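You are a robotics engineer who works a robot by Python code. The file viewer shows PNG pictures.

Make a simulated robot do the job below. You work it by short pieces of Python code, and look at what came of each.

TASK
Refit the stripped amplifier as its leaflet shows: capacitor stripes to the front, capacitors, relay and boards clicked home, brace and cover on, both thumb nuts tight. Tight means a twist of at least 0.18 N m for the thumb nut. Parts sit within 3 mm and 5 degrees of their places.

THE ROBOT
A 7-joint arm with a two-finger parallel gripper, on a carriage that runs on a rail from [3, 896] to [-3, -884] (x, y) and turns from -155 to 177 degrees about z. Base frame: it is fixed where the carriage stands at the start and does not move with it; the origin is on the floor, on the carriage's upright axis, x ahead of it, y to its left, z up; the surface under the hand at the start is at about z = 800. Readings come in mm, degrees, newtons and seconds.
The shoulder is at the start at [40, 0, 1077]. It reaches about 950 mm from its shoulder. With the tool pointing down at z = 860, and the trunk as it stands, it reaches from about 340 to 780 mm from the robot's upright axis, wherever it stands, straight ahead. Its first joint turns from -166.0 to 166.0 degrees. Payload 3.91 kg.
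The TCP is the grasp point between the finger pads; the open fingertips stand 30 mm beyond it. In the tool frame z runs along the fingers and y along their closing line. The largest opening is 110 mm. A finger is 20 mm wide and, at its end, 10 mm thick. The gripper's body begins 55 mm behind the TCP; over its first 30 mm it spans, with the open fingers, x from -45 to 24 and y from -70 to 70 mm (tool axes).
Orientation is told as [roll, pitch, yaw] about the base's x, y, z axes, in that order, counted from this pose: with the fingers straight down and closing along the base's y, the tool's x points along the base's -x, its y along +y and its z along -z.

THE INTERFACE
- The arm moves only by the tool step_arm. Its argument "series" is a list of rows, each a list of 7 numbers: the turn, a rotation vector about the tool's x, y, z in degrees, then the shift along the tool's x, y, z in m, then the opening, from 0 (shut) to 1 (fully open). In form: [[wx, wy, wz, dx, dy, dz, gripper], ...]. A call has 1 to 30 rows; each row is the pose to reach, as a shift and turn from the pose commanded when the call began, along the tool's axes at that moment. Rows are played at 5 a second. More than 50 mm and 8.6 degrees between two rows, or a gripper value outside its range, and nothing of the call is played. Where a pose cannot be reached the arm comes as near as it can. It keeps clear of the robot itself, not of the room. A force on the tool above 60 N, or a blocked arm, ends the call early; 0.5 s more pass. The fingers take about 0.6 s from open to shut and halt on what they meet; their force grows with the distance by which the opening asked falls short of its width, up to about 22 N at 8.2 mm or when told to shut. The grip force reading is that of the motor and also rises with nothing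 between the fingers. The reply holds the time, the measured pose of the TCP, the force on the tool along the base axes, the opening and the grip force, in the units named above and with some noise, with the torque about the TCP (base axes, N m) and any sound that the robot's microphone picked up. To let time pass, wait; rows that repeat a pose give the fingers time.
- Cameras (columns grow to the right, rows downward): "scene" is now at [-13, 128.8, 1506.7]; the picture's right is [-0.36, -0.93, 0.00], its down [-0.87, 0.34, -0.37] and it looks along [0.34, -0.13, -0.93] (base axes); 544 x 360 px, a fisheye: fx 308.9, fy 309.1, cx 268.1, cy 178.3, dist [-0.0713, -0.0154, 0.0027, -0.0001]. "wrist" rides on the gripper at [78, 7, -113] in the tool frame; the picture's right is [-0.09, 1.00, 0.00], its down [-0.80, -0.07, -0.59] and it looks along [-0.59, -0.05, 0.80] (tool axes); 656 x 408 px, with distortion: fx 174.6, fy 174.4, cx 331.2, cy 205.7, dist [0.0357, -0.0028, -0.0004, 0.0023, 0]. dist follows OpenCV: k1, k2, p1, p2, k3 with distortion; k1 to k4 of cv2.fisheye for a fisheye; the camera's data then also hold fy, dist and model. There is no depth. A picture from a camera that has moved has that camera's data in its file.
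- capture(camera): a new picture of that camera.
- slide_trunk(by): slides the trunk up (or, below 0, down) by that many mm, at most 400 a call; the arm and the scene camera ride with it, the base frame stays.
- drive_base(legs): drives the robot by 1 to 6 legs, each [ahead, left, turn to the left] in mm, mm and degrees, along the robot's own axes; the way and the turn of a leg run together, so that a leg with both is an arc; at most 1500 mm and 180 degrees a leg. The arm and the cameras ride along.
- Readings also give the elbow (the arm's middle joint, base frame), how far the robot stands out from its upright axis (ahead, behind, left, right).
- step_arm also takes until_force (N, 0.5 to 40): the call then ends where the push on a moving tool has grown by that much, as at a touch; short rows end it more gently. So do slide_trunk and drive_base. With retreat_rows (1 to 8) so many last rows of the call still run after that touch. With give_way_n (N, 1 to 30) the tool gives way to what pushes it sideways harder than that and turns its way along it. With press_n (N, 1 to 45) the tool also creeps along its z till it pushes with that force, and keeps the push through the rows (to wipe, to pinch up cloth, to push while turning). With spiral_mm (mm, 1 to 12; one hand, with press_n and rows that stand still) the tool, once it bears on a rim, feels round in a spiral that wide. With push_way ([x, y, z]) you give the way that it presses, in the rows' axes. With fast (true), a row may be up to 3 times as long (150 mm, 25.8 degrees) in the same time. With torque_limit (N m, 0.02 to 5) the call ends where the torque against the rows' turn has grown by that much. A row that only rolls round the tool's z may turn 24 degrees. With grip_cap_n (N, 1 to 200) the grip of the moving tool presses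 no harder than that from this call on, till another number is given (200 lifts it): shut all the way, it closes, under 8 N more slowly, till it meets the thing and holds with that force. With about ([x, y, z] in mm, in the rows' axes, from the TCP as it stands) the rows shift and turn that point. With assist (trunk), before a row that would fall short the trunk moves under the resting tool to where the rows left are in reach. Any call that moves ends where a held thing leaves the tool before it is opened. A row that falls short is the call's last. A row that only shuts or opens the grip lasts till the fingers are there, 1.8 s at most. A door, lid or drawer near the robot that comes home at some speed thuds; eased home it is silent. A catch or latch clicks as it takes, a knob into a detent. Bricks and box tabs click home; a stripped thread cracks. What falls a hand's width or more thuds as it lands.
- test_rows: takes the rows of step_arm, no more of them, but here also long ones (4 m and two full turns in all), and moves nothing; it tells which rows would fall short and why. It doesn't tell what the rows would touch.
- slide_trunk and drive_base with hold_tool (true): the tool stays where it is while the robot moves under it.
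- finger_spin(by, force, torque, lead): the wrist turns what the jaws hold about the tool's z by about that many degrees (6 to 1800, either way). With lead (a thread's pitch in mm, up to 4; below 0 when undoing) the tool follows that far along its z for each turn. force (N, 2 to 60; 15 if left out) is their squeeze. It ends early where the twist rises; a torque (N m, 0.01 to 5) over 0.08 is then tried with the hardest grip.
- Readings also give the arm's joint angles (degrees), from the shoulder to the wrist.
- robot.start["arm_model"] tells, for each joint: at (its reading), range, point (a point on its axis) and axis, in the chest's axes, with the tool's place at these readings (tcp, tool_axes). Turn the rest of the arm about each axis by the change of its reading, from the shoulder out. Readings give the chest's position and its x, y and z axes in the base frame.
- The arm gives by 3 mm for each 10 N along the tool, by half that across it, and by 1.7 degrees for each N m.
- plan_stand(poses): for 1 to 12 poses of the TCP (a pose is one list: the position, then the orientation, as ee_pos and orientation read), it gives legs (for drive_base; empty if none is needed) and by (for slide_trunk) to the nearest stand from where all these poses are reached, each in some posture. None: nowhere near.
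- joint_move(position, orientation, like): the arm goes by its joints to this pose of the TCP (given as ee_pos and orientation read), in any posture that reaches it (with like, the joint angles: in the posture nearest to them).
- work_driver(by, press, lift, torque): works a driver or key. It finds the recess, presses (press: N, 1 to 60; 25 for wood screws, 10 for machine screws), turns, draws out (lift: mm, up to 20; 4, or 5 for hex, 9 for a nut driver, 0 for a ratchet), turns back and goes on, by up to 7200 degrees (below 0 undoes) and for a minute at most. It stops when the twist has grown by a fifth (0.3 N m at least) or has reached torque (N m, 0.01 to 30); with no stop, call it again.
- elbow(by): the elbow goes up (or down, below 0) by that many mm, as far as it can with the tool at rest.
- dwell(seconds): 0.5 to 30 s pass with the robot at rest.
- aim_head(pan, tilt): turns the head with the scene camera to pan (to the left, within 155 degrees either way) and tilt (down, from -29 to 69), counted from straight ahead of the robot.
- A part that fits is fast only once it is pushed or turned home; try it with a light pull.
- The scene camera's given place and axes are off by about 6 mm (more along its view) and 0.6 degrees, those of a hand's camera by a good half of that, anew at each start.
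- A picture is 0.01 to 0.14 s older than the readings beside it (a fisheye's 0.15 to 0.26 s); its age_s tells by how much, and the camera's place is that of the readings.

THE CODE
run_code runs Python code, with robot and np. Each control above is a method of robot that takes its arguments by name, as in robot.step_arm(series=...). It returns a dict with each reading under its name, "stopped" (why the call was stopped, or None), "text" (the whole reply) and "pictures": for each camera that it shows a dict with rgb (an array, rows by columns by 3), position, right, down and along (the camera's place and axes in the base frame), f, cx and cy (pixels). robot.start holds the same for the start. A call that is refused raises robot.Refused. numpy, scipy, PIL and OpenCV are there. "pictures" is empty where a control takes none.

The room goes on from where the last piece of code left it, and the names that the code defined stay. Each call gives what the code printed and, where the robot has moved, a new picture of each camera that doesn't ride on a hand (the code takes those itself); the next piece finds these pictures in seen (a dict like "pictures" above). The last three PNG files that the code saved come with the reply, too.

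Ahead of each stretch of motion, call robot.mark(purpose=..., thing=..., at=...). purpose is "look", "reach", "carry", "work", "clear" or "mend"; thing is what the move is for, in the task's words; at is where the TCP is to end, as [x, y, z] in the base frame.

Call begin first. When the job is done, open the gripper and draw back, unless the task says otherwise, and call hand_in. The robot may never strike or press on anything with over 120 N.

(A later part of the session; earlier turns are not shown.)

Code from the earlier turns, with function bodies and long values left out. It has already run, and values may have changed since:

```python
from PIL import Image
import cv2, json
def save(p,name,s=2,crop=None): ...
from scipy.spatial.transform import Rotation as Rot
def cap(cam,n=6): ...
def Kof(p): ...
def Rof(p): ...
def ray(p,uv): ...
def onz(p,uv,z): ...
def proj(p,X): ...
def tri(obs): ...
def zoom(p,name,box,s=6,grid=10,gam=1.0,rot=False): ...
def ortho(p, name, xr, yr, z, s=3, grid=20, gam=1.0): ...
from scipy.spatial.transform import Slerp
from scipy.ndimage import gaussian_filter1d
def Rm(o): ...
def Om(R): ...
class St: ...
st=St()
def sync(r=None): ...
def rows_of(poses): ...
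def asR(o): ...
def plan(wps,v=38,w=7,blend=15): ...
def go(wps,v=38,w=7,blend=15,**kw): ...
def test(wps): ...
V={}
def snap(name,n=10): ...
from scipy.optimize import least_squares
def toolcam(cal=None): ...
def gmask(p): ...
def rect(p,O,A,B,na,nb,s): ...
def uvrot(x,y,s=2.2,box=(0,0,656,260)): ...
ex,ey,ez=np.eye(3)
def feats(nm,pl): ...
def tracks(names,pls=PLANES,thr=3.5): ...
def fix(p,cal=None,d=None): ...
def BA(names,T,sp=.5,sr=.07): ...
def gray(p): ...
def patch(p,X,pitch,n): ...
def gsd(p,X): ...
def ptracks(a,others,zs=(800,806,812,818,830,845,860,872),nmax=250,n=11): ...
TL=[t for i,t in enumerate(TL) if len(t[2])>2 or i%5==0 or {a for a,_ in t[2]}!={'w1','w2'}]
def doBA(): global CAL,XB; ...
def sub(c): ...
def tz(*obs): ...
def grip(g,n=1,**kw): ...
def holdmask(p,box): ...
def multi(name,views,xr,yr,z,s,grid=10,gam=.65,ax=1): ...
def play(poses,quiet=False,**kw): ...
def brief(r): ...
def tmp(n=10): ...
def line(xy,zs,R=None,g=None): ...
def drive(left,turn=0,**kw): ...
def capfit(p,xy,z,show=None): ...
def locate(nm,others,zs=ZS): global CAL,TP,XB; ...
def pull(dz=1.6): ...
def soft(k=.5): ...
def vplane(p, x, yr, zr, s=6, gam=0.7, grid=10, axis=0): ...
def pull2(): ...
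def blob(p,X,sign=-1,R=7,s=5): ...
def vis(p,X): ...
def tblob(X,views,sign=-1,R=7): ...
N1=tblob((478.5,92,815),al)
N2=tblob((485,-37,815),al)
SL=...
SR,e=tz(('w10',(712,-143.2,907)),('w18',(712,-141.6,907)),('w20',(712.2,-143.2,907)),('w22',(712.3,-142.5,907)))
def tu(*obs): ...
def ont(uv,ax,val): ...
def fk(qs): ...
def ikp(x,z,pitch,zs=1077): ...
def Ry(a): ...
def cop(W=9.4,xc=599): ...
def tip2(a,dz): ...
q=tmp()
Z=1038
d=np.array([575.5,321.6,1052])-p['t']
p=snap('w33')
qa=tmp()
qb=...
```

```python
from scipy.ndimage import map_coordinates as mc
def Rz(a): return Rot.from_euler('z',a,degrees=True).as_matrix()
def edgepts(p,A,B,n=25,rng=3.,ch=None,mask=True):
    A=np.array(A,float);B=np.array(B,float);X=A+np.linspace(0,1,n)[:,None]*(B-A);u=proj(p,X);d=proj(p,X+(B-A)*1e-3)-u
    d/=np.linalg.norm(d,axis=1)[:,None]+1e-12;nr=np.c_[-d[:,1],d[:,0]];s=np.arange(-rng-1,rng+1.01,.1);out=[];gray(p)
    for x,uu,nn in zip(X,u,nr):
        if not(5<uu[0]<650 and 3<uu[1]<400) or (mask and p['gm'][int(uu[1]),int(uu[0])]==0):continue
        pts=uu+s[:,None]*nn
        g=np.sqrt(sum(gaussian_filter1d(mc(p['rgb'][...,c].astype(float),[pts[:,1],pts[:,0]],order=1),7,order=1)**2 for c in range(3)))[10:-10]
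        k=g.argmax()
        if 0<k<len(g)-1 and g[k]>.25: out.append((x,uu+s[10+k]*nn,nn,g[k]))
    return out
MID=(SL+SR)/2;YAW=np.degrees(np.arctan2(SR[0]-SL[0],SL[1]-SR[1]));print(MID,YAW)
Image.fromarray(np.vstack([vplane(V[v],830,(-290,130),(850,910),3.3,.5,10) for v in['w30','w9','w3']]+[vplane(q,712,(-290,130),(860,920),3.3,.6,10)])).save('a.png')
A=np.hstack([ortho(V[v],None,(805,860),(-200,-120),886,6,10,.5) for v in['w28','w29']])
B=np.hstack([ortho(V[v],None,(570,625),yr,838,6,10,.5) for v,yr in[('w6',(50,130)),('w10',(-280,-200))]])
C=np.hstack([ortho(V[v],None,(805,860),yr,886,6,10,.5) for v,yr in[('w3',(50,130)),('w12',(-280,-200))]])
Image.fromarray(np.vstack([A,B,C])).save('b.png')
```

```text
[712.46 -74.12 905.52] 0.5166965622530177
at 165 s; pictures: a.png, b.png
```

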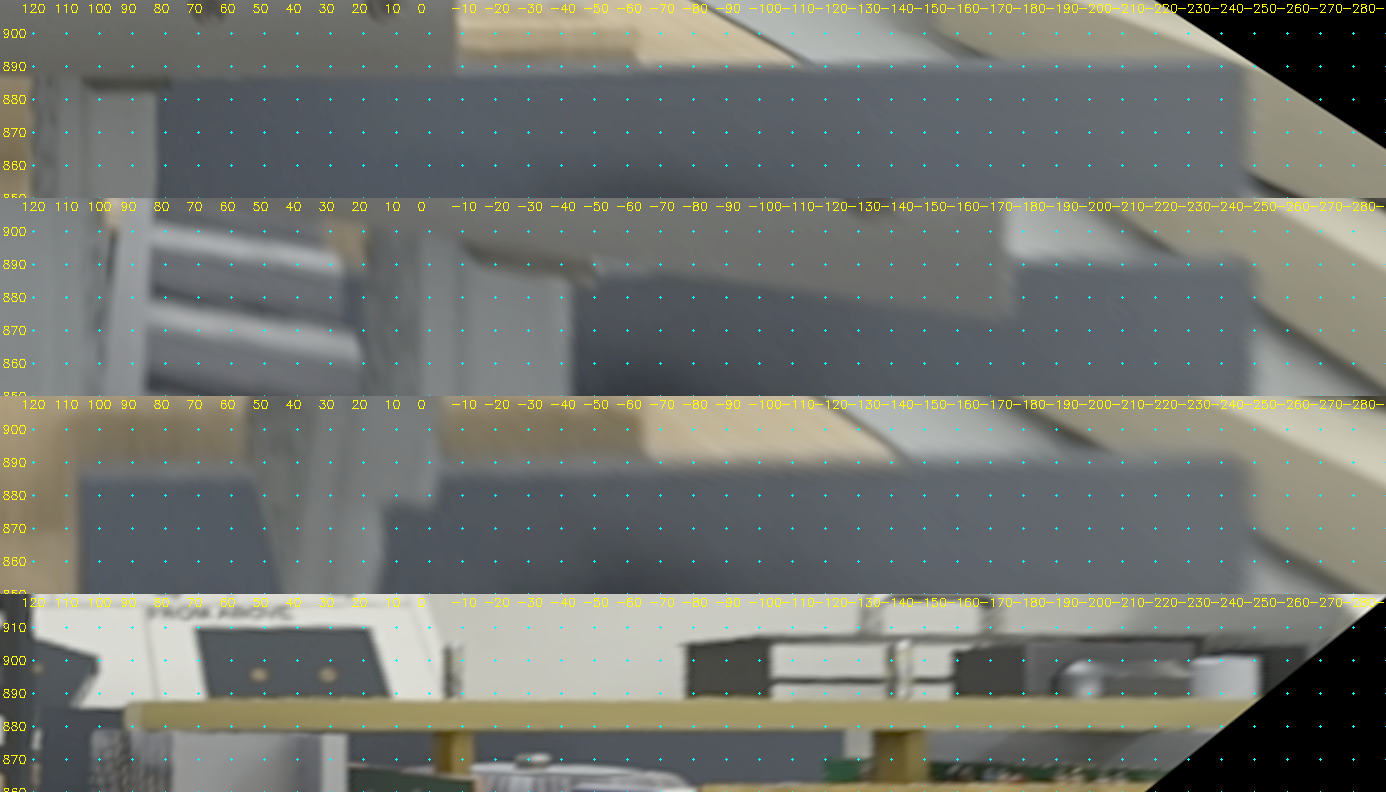

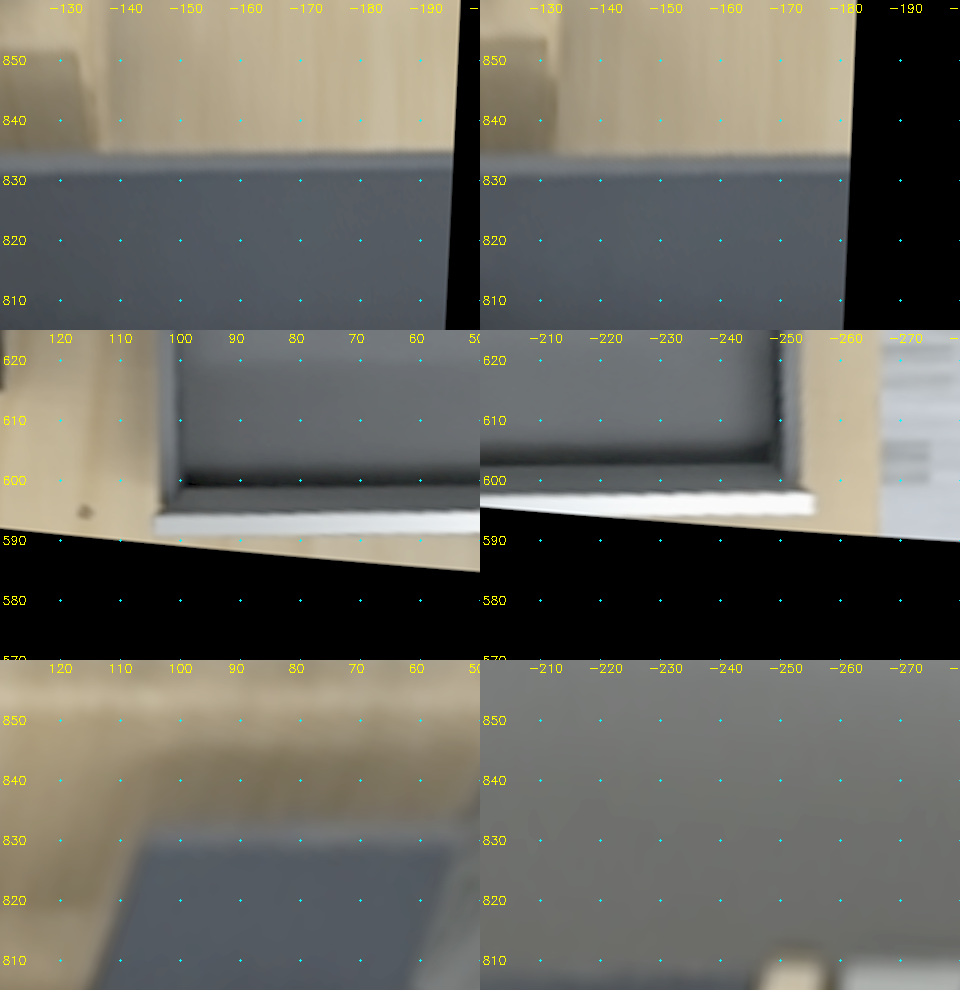

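```python
def cedges(h=51.,d0=12.8,d1=37.2,dx=-1.): 
    return [((0,-35,0),(0,102,0),40),((0,-35,-h),(0,105,-h),40),((dx,-35,-d0),(dx,57,-d0),25),((dx,-35,-d1),(dx,57,-d1),25),((dx,60,-d0-2),(dx,60,-d1+2),12)]
def cfit(p,o,R,free=(0,1,2,3,5),bias=None):
    o=np.array(o,float)
    for it in range(2):
        E=[];
        for k,(A,B,n) in enumerate(cedges()):
            for x,u,nn,g in edgepts(p,o+R@A,o+R@B,n,2.5): E.append((R.T@(x-o),u,nn,k))
        Xc=np.array([e[0] for e in E]);U=np.array([e[1] for e in E]);Nn=np.array([e[2] for e in E]);K=np.array([e[3] for e in E])
        def pose(v):
            w=np.zeros(6);w[list(free)]=v;return o+R@w[:3],R@Rot.from_rotvec(w[3:],degrees=True).as_matrix()
        def res(v):
            oo,RR=pose(v);return ((proj(p,oo+Xc@RR.T)-U)*Nn).sum(1)
        f=least_squares(res,np.zeros(len(free)),loss='cauchy',f_scale=.3);o,R=pose(f.x)
    return o,R,[round(float(np.median(f.fun[K==k])),2) if (K==k).any() else None for k in range(5)]
Rs=Rz(1.2)@Ry(90)
for nm,pp,dz in[('w32',V['w32'],0),('w33',V['w33'],0),('qa',qa,0),('qb',qb,26)]:
    o,R,e=cfit(pp,(600.9,322.4,1040+dz),Rs);print(nm,o,Rot.from_matrix(R@Ry(-90)).as_rotvec(degrees=True),e,'in hand',pp['Rt'].T@(o-pp['t']),Rot.from_matrix(pp['Rt'].T@R@(Rm([0,0,-90]).T@Ry(90)).T).as_rotvec(degrees=True))
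soft(.5)
go([([578,318,1150],None,None),([596,290,1176],None,None)],v=24,blend=25)
drive(-207)
```

```text
w32 [ 601.13  322.47 1042.38] [0.19 0.   1.05] [-0.12, -0.14, 0.69, 0.19, -0.0] in hand [ 1.06 25.67 45.97] [0.1  0.45 0.13]
w33 [ 600.72  323.29 1042.37] [-0.2  -0.    1.05] [-0.17, -0.24, 0.79, 0.17, 0.03] in hand [ 0.32 24.11  8.72] [0.11 0.09 0.16]
qa [ 600.42  323.16 1041.46] [0.92 0.01 0.81] [-0.26, -0.08, 0.52, 0.03, -0.03] in hand [ 0.63 25.29 11.38] [0.14 0.97 0.38]
qb [ 600.58  323.39 1067.29] [1.07 0.01 0.87] [-0.31, -0.08, 0.43, 0.05, 0.01] in hand [ 0.6  25.27 11.57] [-0.13  1.11  0.38]
t 166.5 cmd [ 596.  290. 1176.] pos [596.0, 291.4, 1175.3] ori [-0.1, 0.0, -88.8] F [0.0, 0.5, -8.9] T [0.0, 0.15, 0.02] open 52.0 gf 22.0
    joint angles: [-34.4, 31.5, -31.1, 68.8, 15.8, 83.8, 94.3]
    joints allow a turn about the tool's z of: [90.0, -290.0]
t 168.4 cmd [ 595.8   77.8 1175.4] pos [597.3, 79.7, 1175.3] ori [-0.1, 0.0, -88.9] F [0.1, 0.2, -9.2] T [0.02, 0.12, 0.0] open 52.0 gf 21.9
    joint angles: [-34.4, 31.5, -31.1, 68.8, 15.8, 83.8, 94.3]
[2.9, -74.8, -0.2] [  -0.3  -76.4 1075.9] [[1.0, -0.0008, -0.0003], [0.0008, 1.0, -0.0002], [0.0003, 0.0002, 1.0]]
at 168 s; pictures: scene
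```

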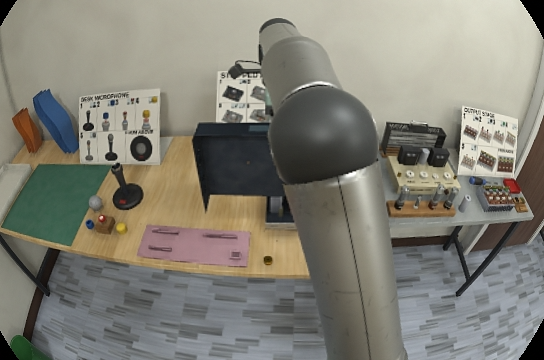

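```python
OH=qa['Rt'].T@(np.array([600.7,322.8,1040.3])-qa['t']);RH=qa['Rt'].T@Rz(1.15)@Ry(90);print(OH)
def slip(p,ref=None):
    ref=ref or qa;out=[]
    def ge(pp):
        c=dict(toolcam());c['rgb']=pp['rgb'];c['open']=52;R=[]
        for A,B,n in cedges():
            A=OH+RH@A;B=OH+RH@B
            R.append({tuple((RH.T@(x-OH)).round(2)):float((u-proj(c,x)[0])@nn) for x,u,nn,g in edgepts(c,A,B,n*2,2.5)})
        return R,c
    a,c=ge(ref);b,_=ge(p);X=[];D=[];K=[]
    for k in range(5):
        for key in a[k]:
            if key in b[k]:X.append(key);D.append(b[k][key]-a[k][key]);K.append(k)
    X=np.array(X);D=np.array(D);K=np.array(K);dirs=np.array([np.subtract(e[1],e[0]) for e in cedges()],float)[K]
    u0=proj(c,OH+X@RH.T);d=proj(c,OH+(X+dirs*1e-3)@RH.T)-u0;d/=np.linalg.norm(d,axis=1)[:,None];Nn=np.c_[-d[:,1],d[:,0]]
    for sel in(K>=0,K>=2):
        f=least_squares(lambda v:(((proj(c,OH+(Rot.from_rotvec([v[3],0,v[4]],degrees=True).apply(X)+v[:3])@RH.T)-u0)*Nn).sum(1)-D)[sel],np.zeros(5),loss='cauchy',f_scale=.1);out.append(f.x)
    print('slip a,b,c,roll,yaw',out[0],'display only',out[1])
slip(qb);slip(tmp())
EE=np.array([MID[0],MID[1],887.7])+Rz(YAW)@[120,0,0]
def cpose(th,s,gap=0,dy=0,dz=0):
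    R=Rz(YAW)@Ry(th);o=EE+[0,dy,dz]-R@[240-s,0,-2.5-gap]
    Rt=R@RH.T;return o-Rt@OH,Rt,0
def cstate(t,Rt):
    R=Rt@RH;o=t+Rt@OH;e=R.T@(EE-o);Q=Rz(-YAW)
    back=Q@(o+R@[240,0,-2.5]-EE);cor=Q@(o+R@[240,0,-75]-EE);fr=Q@(o+R@[0,0,-51]-EE);h=Q@(o+R@[120,0,-2.5]-MID)
    print('theta %.2f s %.1f gap %.1f'%(np.degrees(np.arcsin(-R[2,0])),240-e[0],-2.5-e[2]),'back',back,'corner',cor,'frontbot',fr+[240,0,49.7],'holes',h,'b axis',(Q@R[:,1])[[0,2]]*57.3)
    return back,cor,fr,h,Q@R
soft(.7)
tp_,tR,_=cpose(81,8,4,dz=30);print(tp_,Om(tR))
ps=plan([([680,-40,1178],None,None),(tp_,tR,None)],v=22,w=3)
rr=robot.test_rows(series=rows_of(ps[1::2]+[cpose(81,8,4)]+[cpose(a,8) for a in range(76,5,-5)]+[cpose(3,0),cpose(3,-28)]));print(rr['text'])
if 'every row' in rr['text']:
    play(ps);r=robot.dwell(seconds=.5);st.r=r;brief(r)
    p=snap('w34');holdmask(p,((-100,120),(-29,29),(10,14)));zoom(p,'a.png',(0,0,656,260),2.2,0,rot=True,gam=.6);slip(p);cstate(p['t'],p['Rt'])
```

```text
[ 0.27 25.55 12.54]
slip a,b,c,roll,yaw [ 0.03 -0.01 -0.01  0.    0.01] display only [ 0.04 -0.01 -0.01  0.01  0.07]
slip a,b,c,roll,yaw [ 0.21 -0.02  0.04 -0.05  0.01] display only [ 0.51  0.07  0.04 -0.05  0.75]
[ 775.37  -73.83 1156.18] [  9.14  -0.05 -89.45]
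would fall short: row 6, 7 (row 6: the arm is stretched; short by 18.0 mm and 1.0 degrees; another posture of the arm reaches the last pose; with assist the robot looks for a place from which the rows are in reach)
at 168 s; pictures: scene
```

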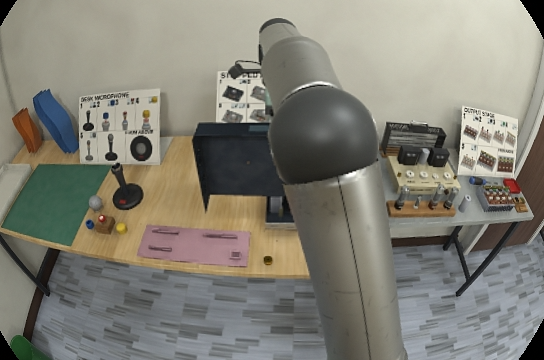

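```python
tp_,tR,_=cpose(77,8,4,dz=32);print(tp_,Om(tR))
ps=plan([([680,-40,1178],Ry(-5)@st.R,None),(tp_,tR,None)],v=22,w=3)
rr=robot.test_rows(series=rows_of(ps[1::2]+[cpose(77,8,4)]+[cpose(a,8) for a in range(72,5,-5)]+[cpose(3,0),cpose(3,-28)]));print(rr['text'])
if 'every row' in rr['text']:
    play(ps);r=robot.dwell(seconds=.5);st.r=r;brief(r)
    p=snap('w34');holdmask(p,((-100,120),(-29,29),(10,14)));zoom(p,'a.png',(0,0,656,260),2.2,0,rot=True,gam=.6);slip(p);cstate(p['t'],p['Rt'])
```

```text
[ 758.87  -73.98 1153.62] [ 13.14  -0.05 -89.45]
every row is in reach
t 172.4 cmd [ 758.9  -74.  1153.6] pos [759.3, -72.3, 1152.2] ori [13.0, -0.2, -89.3] F [0.3, -0.4, -8.9] T [-0.01, 0.34, 0.01] open 52.0 gf 22.1
    joint angles: [-9.3, 51.8, -28.3, 36.2, 23.6, 82.2, 82.2]
    joints allow a turn about the tool's z of: [90.0, -270.0]
t 172.9 cmd [ 758.9  -74.  1153.6] pos [759.2, -72.3, 1152.0] ori [13.0, -0.2, -89.3] F [-0.6, -0.2, -8.6] T [-0.03, 0.34, -0.01] open 52.0 gf 22.4
    mean force: [-0.26, -0.19, -9.43]
    joint angles: [-9.3, 51.8, -28.3, 36.2, 23.6, 82.2, 82.2]
slip a,b,c,roll,yaw [ 0.75  0.07  0.06 -0.1   0.76] display only [ 0.77  0.25  0.07 -0.12  1.66]
theta 77.19 s -21.6 gap 10.5 back [ 5.41  1.47 23.38] corner [-65.28   1.27   7.31] frontbot [144.92   1.67 296.36] holes [ 98.82   1.64 122.58] b axis [-0.13 -0.11]
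at 173 s; pictures: scene, a.png
```

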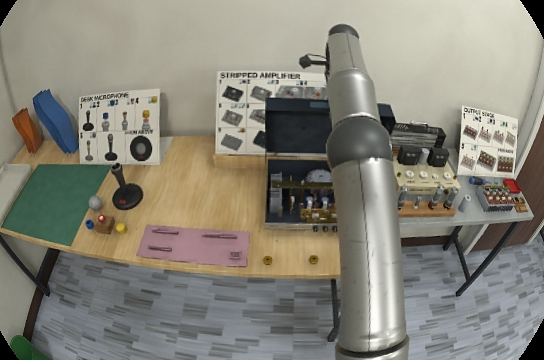

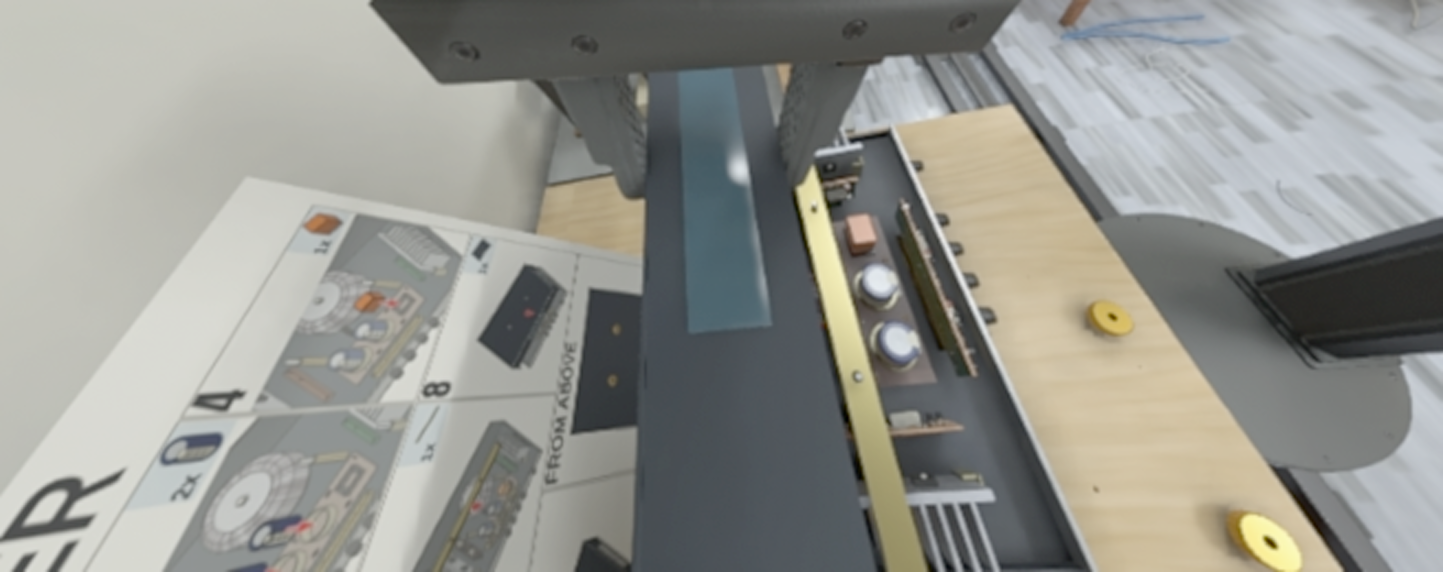

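```python
TL2=[t for t in tracks(['w1','w2','w34','w32','w29','w28'],pls=['leaf']) if any(a=='w34' for a,_ in t[2])][::2];print(len(TL2));TL+=TL2
locate('w34',['w0','w6','w24','w26','w28','w29','w30','w19'],zs=(800,812,817,838,858,866,880,888,905))
p=V['w34'];cstate(p['t'],p['Rt'])
print(blob(p,N1),N1,blob(p,N2),N2,capfit(p,(670,-77),865.5),capfit(p,(670,-29),865.5))
s=cap('scene',16);zoom(s,'a.png',(250,85,410,240),7,10,gam=.55)
def yedge(p,A,B,rng=3,n=30):
    # true y of a line that lies in a plane y=const, seen at its own x (or z)
    p=dict(p,open=0);E=edgepts(p,A,B,n,rng,mask=False);out=[]
    for x,u,nn,g in E:
        u0=proj(p,x)[0];du=proj(p,x+ey)[0]-u0;out.append(((u-u0)@nn)/(du@nn))
    out=np.array(out);k=len(out)//2;return np.round([np.median(out[:k]),np.median(out[k:])],2)
def CH(a,b,z): return np.r_[(MID+Rz(YAW)@[a,b,0])[:2],z]
R=p['Rt']@RH;o=p['t']+p['Rt']@OH
print('lip L',yedge(s,CH(-110,180,828),CH(100,180,828),4),'backwall L',yedge(s,CH(118,180,835),CH(118,180,885),4),'lip R',yedge(s,CH(-10,-180,828),CH(110,-180,828),4),'backwall R',yedge(s,CH(118,-180,835),CH(118,-180,885),4))
print('cover L (front->back)',yedge(s,o+R@[10,183.7,-75],o+R@[200,183.7,-75],4),'R',yedge(s,o+R@[10,-183.7,-75],o+R@[200,-183.7,-75],4))
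multi('b.png',[p],(690,735),(-160,10),905.5,7,10,.9)
```

```text
73
rms 0.18211201491669474 cal [-0.54 -0.63 -1.69 -0.15  0.25 -0.14] sd [0.19 0.16 0.47 0.04 0.03 0.03]
w34 88 [ 0.03 -0.36 -0.33  0.03 -0.04 -0.13] t [ 759.41  -72.58 1151.83] [ 12.98  -0.13 -89.44]
theta 77.16 s -21.3 gap 10.6 back [ 5.59  1.06 23.1 ] corner [-65.1    1.03   6.99] frontbot [144.96   1.37 296.02] holes [ 98.92   1.23 122.28] b axis [-0.01 -0.08]
[478.56  92.51 816.7 ] [478.81  91.79 816.7 ] [484.5  -36.44 816.88] [484.85 -37.28 816.88] (array([669.52, -78.14]), np.float64(11.91), np.float64(163.8)) (array([669.8 , -28.51]), np.float64(10.14), np.float64(180.9))
lip L [2.48 0.69] backwall L [0.69 0.34] lip R [-13.37 -12.86] backwall R [-11.92  -3.93]
cover L (front->back) [-0.79  0.58] R [5.8  6.77]
at 173 s; pictures: a.png, b.png
```

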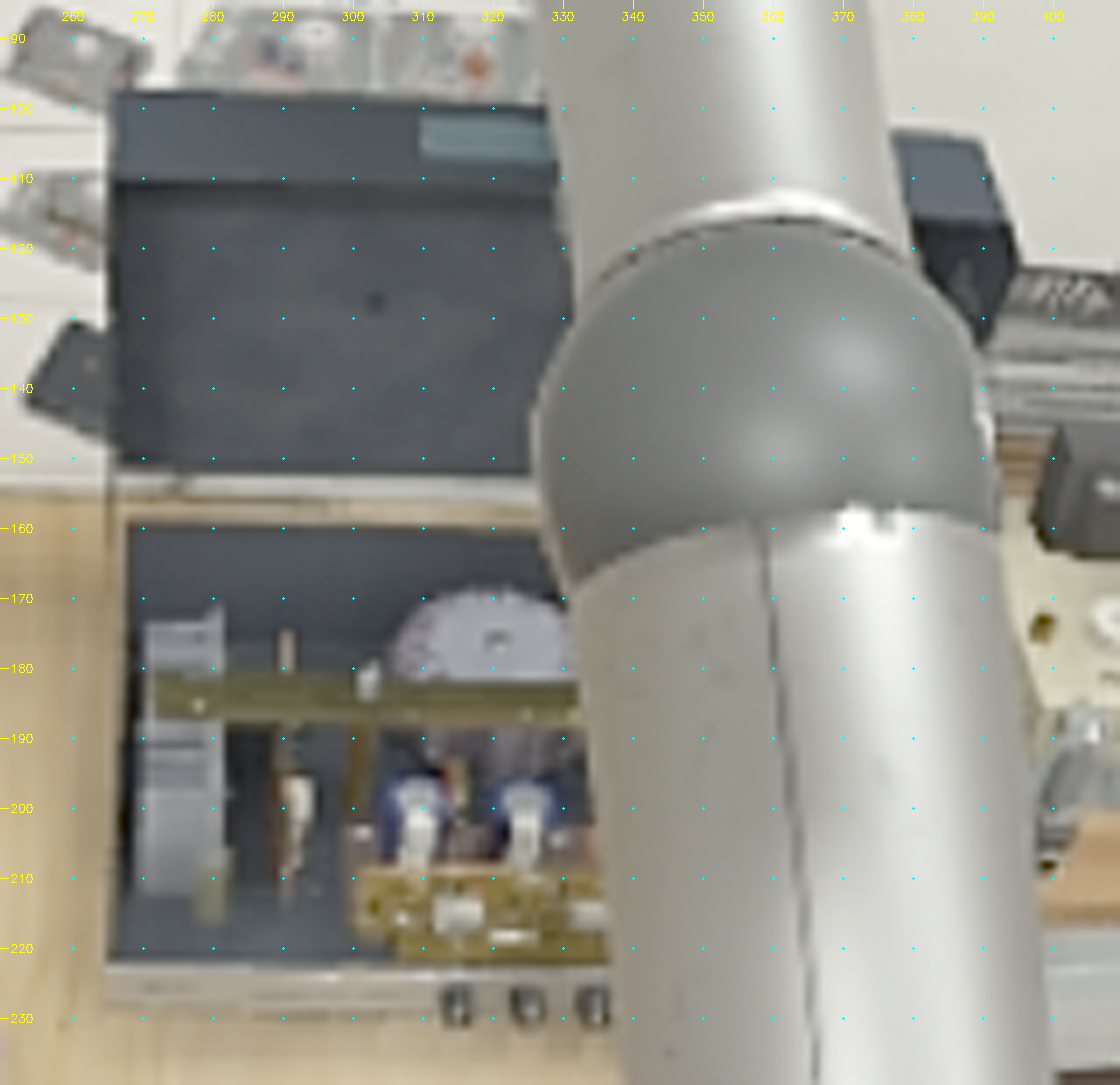

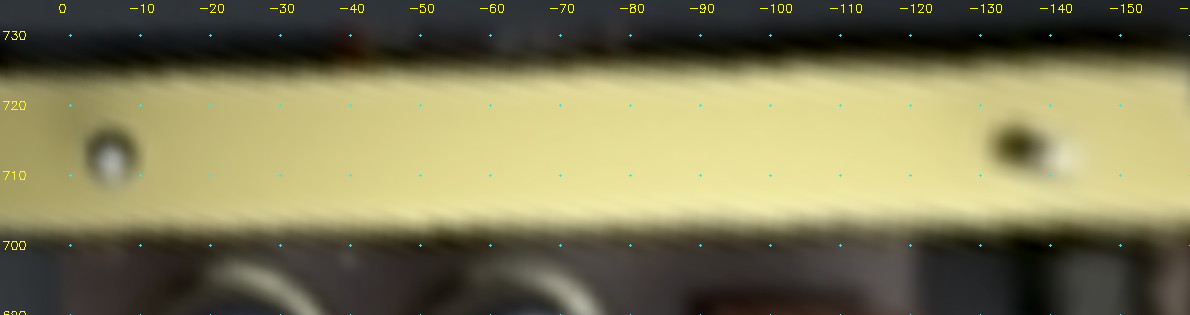

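```python
lin=((s['rgb']/255.)**2.2).mean(2)
np.set_printoptions(precision=2,suppress=True,linewidth=170)
print('cols',list(range(261,272)))
for r_ in list(range(100,136,8))+list(range(150,178,2))+[210,220]: print(r_,(lin[r_,261:272]*100).round(0))
print('model side wall mid',proj(s,[o+R@[240,182.45,c] for c in(-10,-40,-70)]))
print('model outer',proj(s,[o+R@[a,183.7,c] for a,c in((0,0),(0,-75),(100,-75),(200,-75))]))
print('model back wall',proj(s,[CH(117,180,z) for z in(887,870,850)]))
```

```text
cols [261, 262, 263, 264, 265, 266, 267, 268, 269, 270, 271]
100 [28. 19. 13. 13.  5.  3.  2.  2.  2.  2.  2.]
108 [60. 60. 62. 67. 11.  3.  2.  2.  3.  3.  3.]
116 [ 5.  9. 11. 11.  2.  0.  0.  0.  0.  1.  1.]
124 [51. 49. 48. 49.  3.  0.  0.  0.  0.  1.  1.]
132 [1. 2. 4. 7. 2. 1. 0. 0. 1. 1. 1.]
150 [40. 40. 42. 42. 12.  3.  1.  0.  0.  0.  0.]
152 [33. 33. 35. 37. 13.  8.  7.  7.  5.  5.  4.]
154 [29. 29. 29. 29.  8. 10. 18. 18. 17. 15. 14.]
156 [13. 14. 13. 13.  4.  6. 11.  8.  8.  7.  5.]
158 [20. 20. 19. 16.  6.  9. 16. 11. 10.  9.  9.]
160 [18. 18. 17. 15.  6.  8. 10.  1.  1.  1.  1.]
162 [16. 16. 15. 14.  6.  9. 10.  1.  1.  1.  1.]
164 [13. 14. 13. 13.  9. 10.  9.  1.  1.  1.  1.]
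166 [12. 12. 12. 10.  8.  9.  7.  1.  1.  1.  1.]
168 [11. 10. 10.  9.  7.  8.  6.  1.  1.  1.  1.]
170 [10. 10.  9.  8.  8.  8.  5.  1.  1.  1.  1.]
172 [11. 10.  9.  8.  9.  9.  5.  0.  0.  1.  1.]
174 [11. 10.  9.  9.  9.  9.  6.  1.  0.  1.  6.]
176 [13. 11. 11. 10. 10.  8.  4.  0.  0.  1.  8.]
210 [14. 14. 14. 13.  7.  2.  0.  0.  2.  5.  7.]
220 [14. 15. 16. 15.  3.  1.  1.  2.  2.  2.  2.]
model side wall mid [[266.51 157.1 ]
 [266.25 164.24]
 [265.98 171.64]]
model outer [[265.21  99.99]
 [264.3  118.38]
 [264.87 143.76]
 [265.37 165.25]]
model back wall [[267.56 162.47]
 [267.57 166.36]
 [267.57 170.83]]
at 173 s; pictures: none, as the robot has not moved
```

```python
def relto(target,p):
    # commanded pose that should bring the measured pose p to the target
    t,R,g=target;return st.p+(t-p['t']),R@p['Rt'].T@st.R,g
def steps(target,n):
    t,R,g=target;sl=Slerp([0,1],Rot.from_matrix([st.R,R]));return [(st.p+(t-st.p)*k,sl(k).as_matrix(),g) for k in np.linspace(0,1,n+1)[1:]]
def chk(n=6):
    q=tmp(n);q['d']=V['w34']['d']*.5;fix(q);return q,cstate(q['t'],q['Rt'])
play(steps(relto(cpose(77,8,4,dy=-.3,dz=13),p),4))
q,cs=chk();slip(q)
def gapchk(rows):
    s=cap('scene',12);lin=((s['rgb']/255.)**2.2).mean(2)
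    for r_ in rows: print(r_,(lin[r_,261:272]*100).round(0))
    return s
s=gapchk([116,124,130,150,156,160,162,164,166,168,170,174,210,220])
```

```text
t 174.9 cmd [ 758.3  -75.7 1136.4] pos [757.7, -73.8, 1136.5] ori [13.0, -0.2, -89.3] F [-0.3, 0.8, -9.1] T [-0.03, 0.34, 0.02] open 52.0 gf 22.5
    joint angles: [-10.2, 51.0, -28.2, 40.7, 23.4, 78.9, 81.3]
    joints allow a turn about the tool's z of: [100.0, -270.0]
theta 77.12 s -6.5 gap 6.6 back [ 5.01 -0.67  7.84] corner [-65.67  -0.83  -8.32] frontbot [144.23  -0.3  280.69] holes [ 98.26  -0.44 107.  ] b axis [-0.09 -0.14]
slip a,b,c,roll,yaw [ 0.76  0.05  0.05 -0.07  0.68] display only [ 0.87  0.21  0.07 -0.11  1.53]
116 [ 6.  9. 12. 14.  7.  2.  0.  0.  0.  0.  0.]
124 [51. 48. 47. 47. 11.  3.  1.  0.  0.  0.  1.]
130 [32. 41. 50. 60. 19.  4.  0.  0.  0.  1.  1.]
150 [40. 40. 42. 43. 21.  6.  1.  0.  0.  0.  1.]
156 [8. 9. 9. 8. 6. 3. 2. 6. 7. 7. 7.]
160 [17. 17. 16. 15. 16. 13.  7.  1.  0.  1.  1.]
162 [16. 16. 15. 13. 14. 12.  7.  1.  1.  1.  1.]
164 [13. 14. 13. 11. 13. 11.  6.  1.  1.  1.  1.]
166 [12. 12. 11. 10. 11. 10.  5.  1.  1.  1.  1.]
168 [11. 11. 10.  9.  9.  8.  5.  1.  1.  1.  1.]
170 [10.  9.  9.  8.  8.  8.  5.  1.  1.  1.  1.]
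174 [11. 10.  9.  9.  9.  9.  6.  0.  0.  1.  6.]
210 [14. 14. 14. 15.  8.  2.  0.  0.  2.  5.  7.]
220 [14. 15. 16. 16.  4.  1.  1.  1.  2.  2.  2.]
at 175 s; pictures: scene
```

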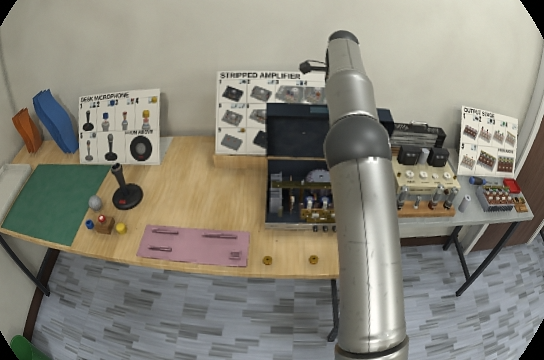

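```python
r=play([(st.p+[0,.4,-dz],st.R,0) for dz in(3,5.5,7.5,9.5,11.5,13.5,15.5)],until_force=2.5)
q,cs=chk();slip(q)
```

```text
t 176.5 cmd [ 758.3  -75.3 1120.9] pos [757.4, -73.1, 1121.7] ori [13.0, -0.2, -89.3] F [-1.1, -0.3, -9.8] T [-0.01, 0.37, -0.01] open 52.0 gf 21.7
    joint angles: [-10.9, 50.6, -28.1, 44.0, 23.3, 76.2, 80.8]
    joints allow a turn about the tool's z of: [100.0, -270.0]
theta 77.10 s 8.5 gap 2.6 back [ 4.39  0.65 -7.72] corner [-66.28   0.5  -23.9 ] frontbot [143.54   0.74 265.1 ] holes [97.61  0.75 91.44] b axis [-0.1  -0.07]
slip a,b,c,roll,yaw [ 0.55  0.1   0.07 -0.12  0.62] display only [ 1.    0.2   0.09 -0.13  1.49]
at 177 s; pictures: scene
```

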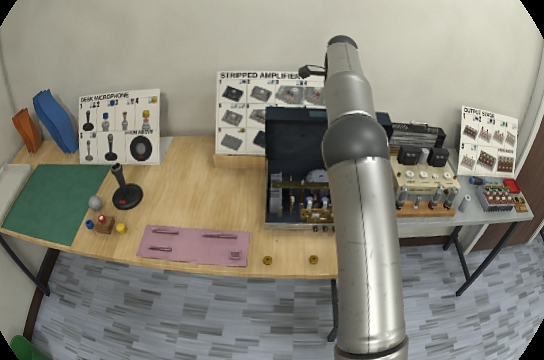

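```python
def setoff(q):
    global DT,DR
    DT=st.p-q['t'];DR=st.R@q['Rt'].T
def cmdp(*a,**k):
    t,R,g=cpose(*a,**k);return t+DT,DR@R,g
def load():
    F=np.array(st.r.get('mean force',st.r['ft_force']));T=np.array(st.r['torque']);R=Rm(st.r['orientation']);m=R@[0,0,13.]/1000
    th=np.arcsin(-R[2,2]);print('grip torque',T-np.cross(m,F),'free would be',round(9.42*(.103*np.cos(th)+.012*np.sin(th)),2),'support force',F+[0,0,9.42])
setoff(q);print(DT,Rot.from_matrix(DR).as_rotvec(degrees=True))
play([cmdp(76.5,8.5,1),cmdp(75.5,8.5,0),cmdp(73.5,8.5,-.5),cmdp(71,8.5,-.5),cmdp(69,8.5,-.5),cmdp(68,8.5,-.5)])
q,cs=chk();slip(q);load()
```

```text
[ 0.34 -2.1  -0.03] [ 0.16 -0.26 -0.11]
t 178.2 cmd [ 719.5  -76.4 1105. ] pos [720.1, -74.7, 1106.2] ori [22.8, 0.1, -89.5] F [0.3, -0.1, -7.9] T [0.08, -0.08, -0.02] open 52.0 gf 21.6
    joint angles: [-17.4, 37.0, -28.7, 73.3, 23.3, 51.6, 75.5]
    joints allow a turn about the tool's z of: [110.0, -290.0]
theta 67.27 s 8.2 gap 4.9 back [ 7.65 -0.68 -5.65] corner [-59.21  -0.49 -33.66] frontbot [110.18  -0.83 246.67] holes [81.28 -0.81 87.22] b axis [0.11 0.12]
slip a,b,c,roll,yaw [ 1.    0.06  0.15 -0.18  0.56] display only [1.28 0.34 0.21 0.03 2.71]
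grip torque [ 0.08 -0.12 -0.02] free would be 0.48 support force [ 0.3  -0.1   1.52]
at 178 s; pictures: scene
```

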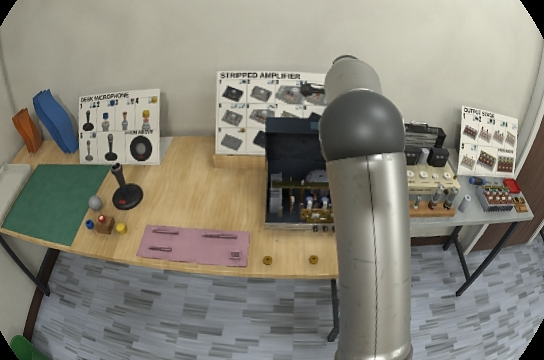

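```python
OH0,RH0=OH.copy(),RH.copy()
_slip=slip
def slip(p,ref=None):
    global OH,RH
    k=OH,RH;OH,RH=OH0,RH0
    try:_slip(p,ref)
    finally: OH,RH=k
OH=OH0+RH0@[1.3,0,0];RH=RH0@Ry(1.2)
cstate(q['t'],q['Rt']);setoff(q)
ps=[cmdp(a,9.5,1.2) for a in[67.3,65.3]+list(np.arange(62.5,42,-2.8))+[41,40]]
print(robot.test_rows(series=rows_of(ps+[cmdp(a,8) for a in range(37,3,-3)]+[cmdp(3,0),cmdp(3,-28)]))['text'])
play(ps);q,cs=chk();slip(q);load()
zoom(q,'a.png',(0,0,656,260),2.2,0,rot=True,gam=.6)
```

```text
theta 68.47 s 9.4 gap 0.0 back [ 3.48 -0.66 -8.69] corner [-63.96  -0.48 -35.3 ] frontbot [110.28  -0.83 246.46] holes [79.44 -0.81 85.12] b axis [0.11 0.12]
every row is in reach
t 181.1 cmd [ 629.8  -76.3 1026.4] pos [629.4, -77.1, 1028.7] ori [51.9, -0.3, -89.9] F [3.4, 0.5, -7.8] T [0.08, -0.28, -0.21] open 52.0 gf 22.6
    joint angles: [24.7, 24.3, 29.1, 120.1, 31.4, -16.6, 51.5]
    joints allow a turn about the tool's z of: [220.0, -360.0]
theta 39.50 s 7.2 gap 2.9 back [ 7.4  -3.4  -2.36] corner [-38.72  -3.27 -58.3 ] frontbot [ 31.36  -1.74 162.57] holes [34.8  -2.61 56.15] b axis [ 0.35 -0.16]
slip a,b,c,roll,yaw [ 2.54  0.13  0.18 -0.3   0.81] display only [ 2.74  0.1   0.18 -0.19  1.03]
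grip torque [ 0.08 -0.33 -0.22] free would be 0.83 support force [3.4  0.5  1.62]
at 181 s; pictures: scene, a.png
```

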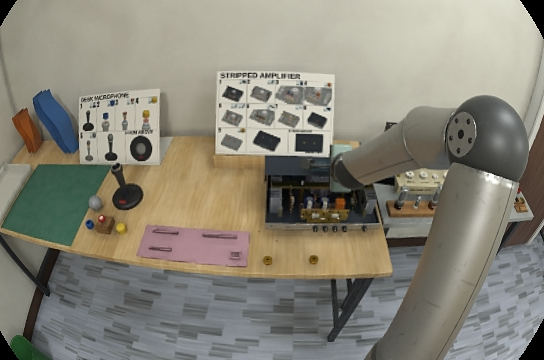

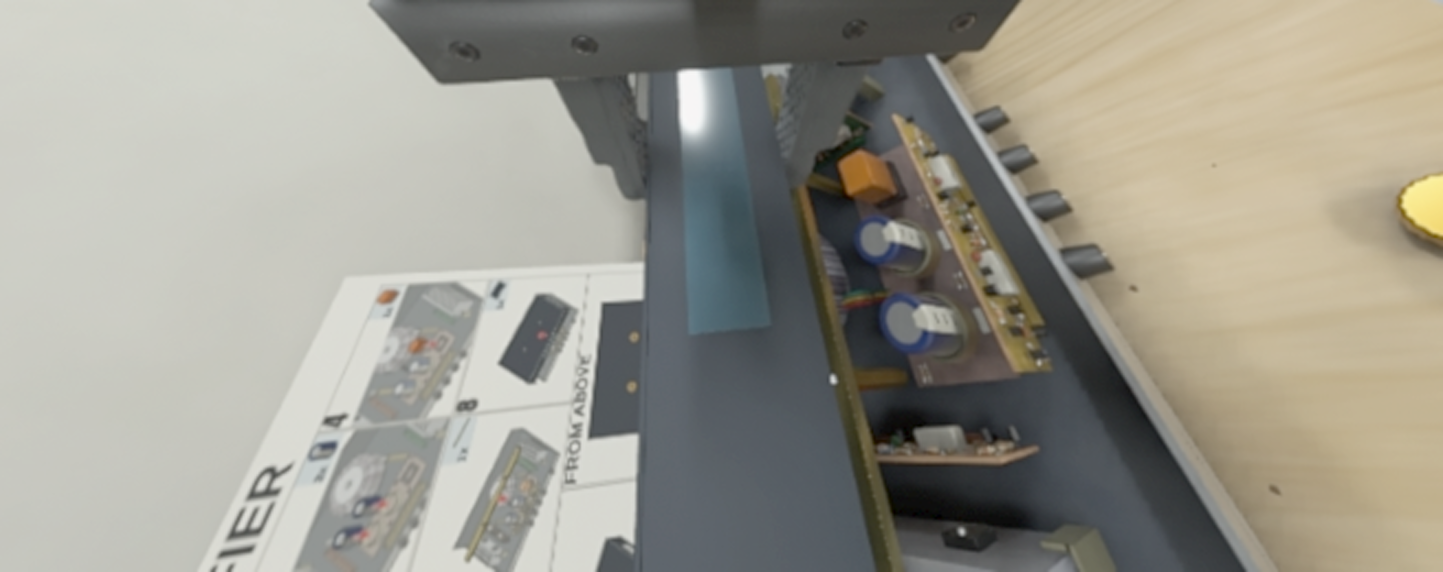

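```python
p=snap('w35');holdmask(p,((-100,120),(-29,29),(10,16)))
TL2=[t for t in tracks(['w1','w2','w34','w35'],pls=['leaf']) if any(a=='w35' for a,_ in t[2])][::2];print(len(TL2));TL+=TL2
locate('w35',['w0','w34'],zs=(800,))
print(capfit(p,(670,-77),865.5),capfit(p,(670,-29),865.5));cstate(p['t'],p['Rt']);slip(p)
multi('a.png',['w34','w35'],(585,700),(-140,60),866,4.5,10,.7,0)
r=robot.capture(camera='scene');zoom(cap('scene',8),'b.png',(250,125,410,240),7,10,gam=.55)
```

```text
95
rms 0.18289121361574306 cal [-0.52 -0.61 -1.75 -0.17  0.25 -0.14] sd [0.18 0.16 0.42 0.03 0.03 0.03]
w35 104 [ 0.42 -0.23 -0.26  0.01  0.09 -0.02] t [ 630.02  -76.89 1028.28] [ 51.73  -0.22 -89.8 ]
(array([669.02, -76.52]), np.float64(10.08), np.float64(181.5)) (array([668.83, -29.24]), np.float64(10.12), np.float64(180.9))
theta 39.60 s 7.6 gap 2.6 back [ 7.54 -3.28 -2.84] corner [-38.67  -3.19 -58.7 ] frontbot [ 31.72  -1.79 162.48] holes [35.09 -2.57 55.84] b axis [ 0.31 -0.16]
slip a,b,c,roll,yaw [ 2.78  0.12  0.17 -0.29  0.98] display only [ 2.82  0.12  0.17 -0.17  1.26]
at 181 s; pictures: a.png, b.png
```

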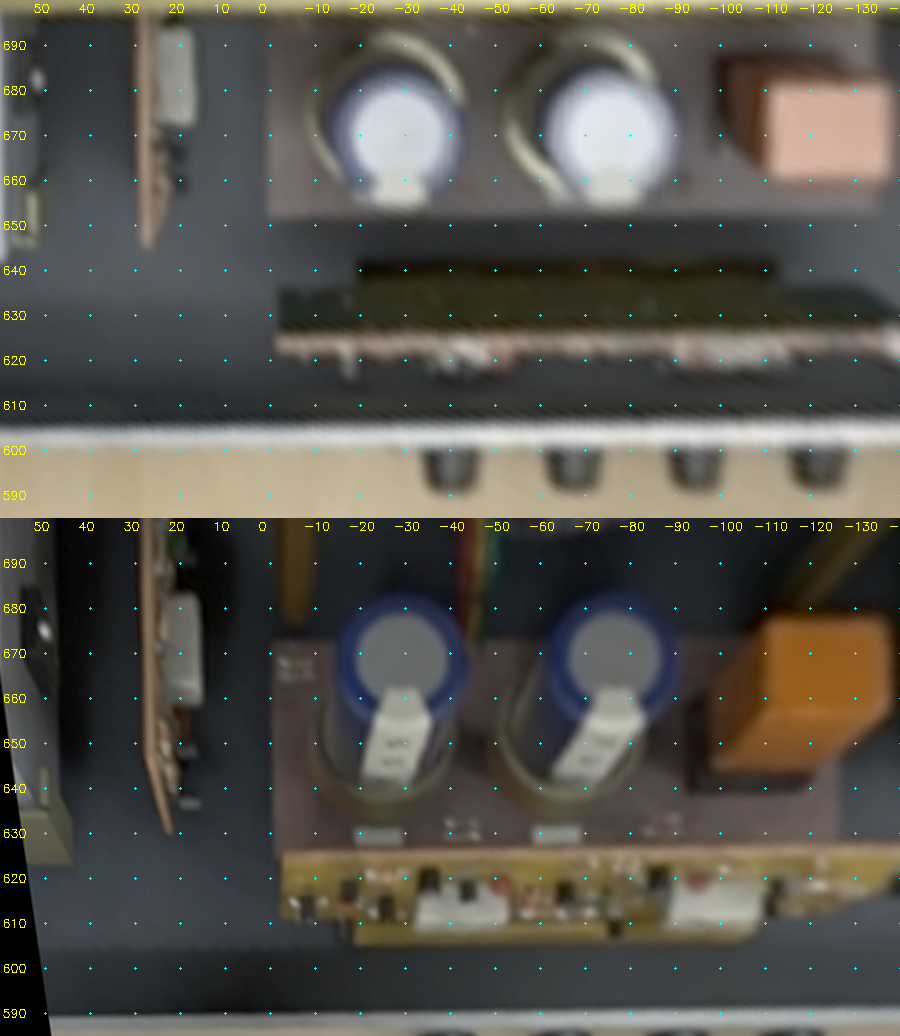

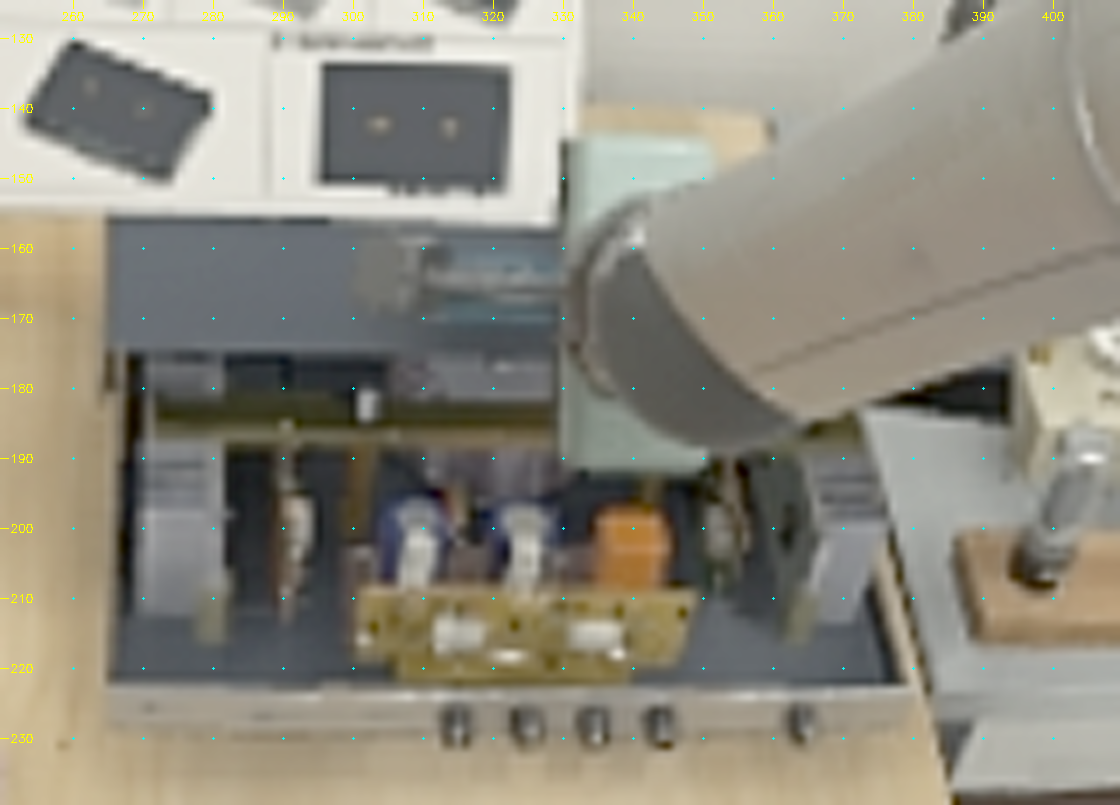

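```python
OH=OH0+RH0@[3.3,0,0];RH=RH0@Rot.from_rotvec([-.15,0,.55],degrees=True).as_matrix()@Ry(1.85)
cstate(p['t'],p['Rt']);setoff(p)
r=play([cmdp(a,9.5,2.2) for a in[39.8,38.5,36.7,34.9,33.2,32]],until_force=7)
q,cs=chk();slip(q);load()
```

```text
theta 40.25 s 9.6 gap 0.0 back [ 7.34 -1.01 -6.16] corner [-39.5   -1.13 -61.49] frontbot [ 32.84  -1.95 161.61] holes [35.76 -1.44 53.57] b axis [-0.22  0.06]
t 183.1 cmd [612.7 -74.5 997.8] pos [613.4, -73.0, 1000.9] ori [59.6, -0.2, -89.7] F [3.0, -1.2, -6.0] T [-0.23, -0.07, -0.08] open 52.0 gf 21.5
    joint angles: [31.3, 30.2, 37.0, 127.2, 18.0, -34.8, 60.3]
    joints allow a turn about the tool's z of: [210.0, -360.0]
theta 32.33 s 9.4 gap 1.8 back [ 8.91  2.52 -3.53] corner [-29.87   2.37 -64.79] frontbot [ 20.18   1.74 133.55] holes [27.51  2.17 42.83] b axis [-0.2  -0.01]
slip a,b,c,roll,yaw [ 2.73  0.1   0.16 -0.3   0.33] display only [ 2.9   0.12  0.16 -0.16  0.9 ]
grip torque [-0.22 -0.12 -0.07] free would be 0.89 support force [ 3.   -1.2   3.42]
at 183 s; pictures: scene
```

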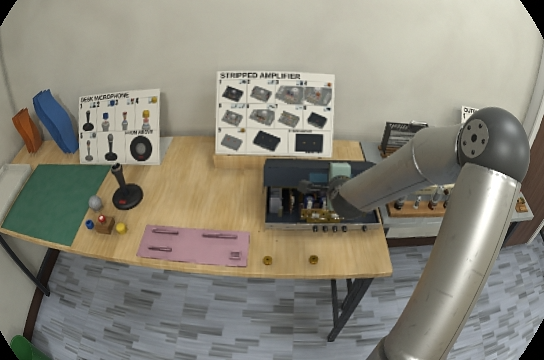

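```python
OH=OH0+RH0@[3.5,0,0];RH=RH0@Rot.from_rotvec([-.15,0,.15],degrees=True).as_matrix()@Ry(2.25)
cstate(q['t'],q['Rt']);setoff(q)
r=play([cmdp(a,s_,1.2,dy=.5) for a,s_ in zip([31.8,30,28,26,24,22,20.2,18.8,18],np.linspace(9.5,6.5,9))])
q,cs=chk();slip(q);load()
zoom(q,'a.png',(0,0,656,260),2.2,0,rot=True,gam=.6);zoom(cap('scene',8),'b.png',(250,135,410,260),7,10,gam=.55);print(st.r['elbow'])
```

```text
theta 32.73 s 9.6 gap 0.2 back [ 8.16  0.84 -5.04] corner [-31.04   0.71 -66.02] frontbot [ 20.05   1.75 133.64] holes [27.22  1.33 42.03] b axis [ 0.15 -0.21]
t 185.1 cmd [588.6 -76.1 940.3] pos [590.3, -73.9, 942.0] ori [74.3, 0.1, -89.6] F [3.5, 0.0, -5.8] T [-0.02, -0.22, 0.05] open 52.0 gf 21.6
    joint angles: [32.2, 46.0, 35.5, 133.7, 0.9, -67.1, 64.3]
    joints allow a turn about the tool's z of: [190.0, -360.0]
theta 18.00 s 7.7 gap 0.0 back [ 7.33  1.94 -2.35] corner [-15.07   1.97 -71.3 ] frontbot [ 4.09  1.86 75.39] holes [13.2   1.9  16.92] b axis [-0.02  0.03]
slip a,b,c,roll,yaw [ 4.77  0.11  0.11 -0.4   1.05] display only [ 3.83  0.16  0.13 -0.18  1.21]
grip torque [-0.02 -0.28  0.05] free would be 0.96 support force [3.5  0.   3.62]
[301.5, -213.6, 1320.0]
at 185 s; pictures: scene, a.png, b.png
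```

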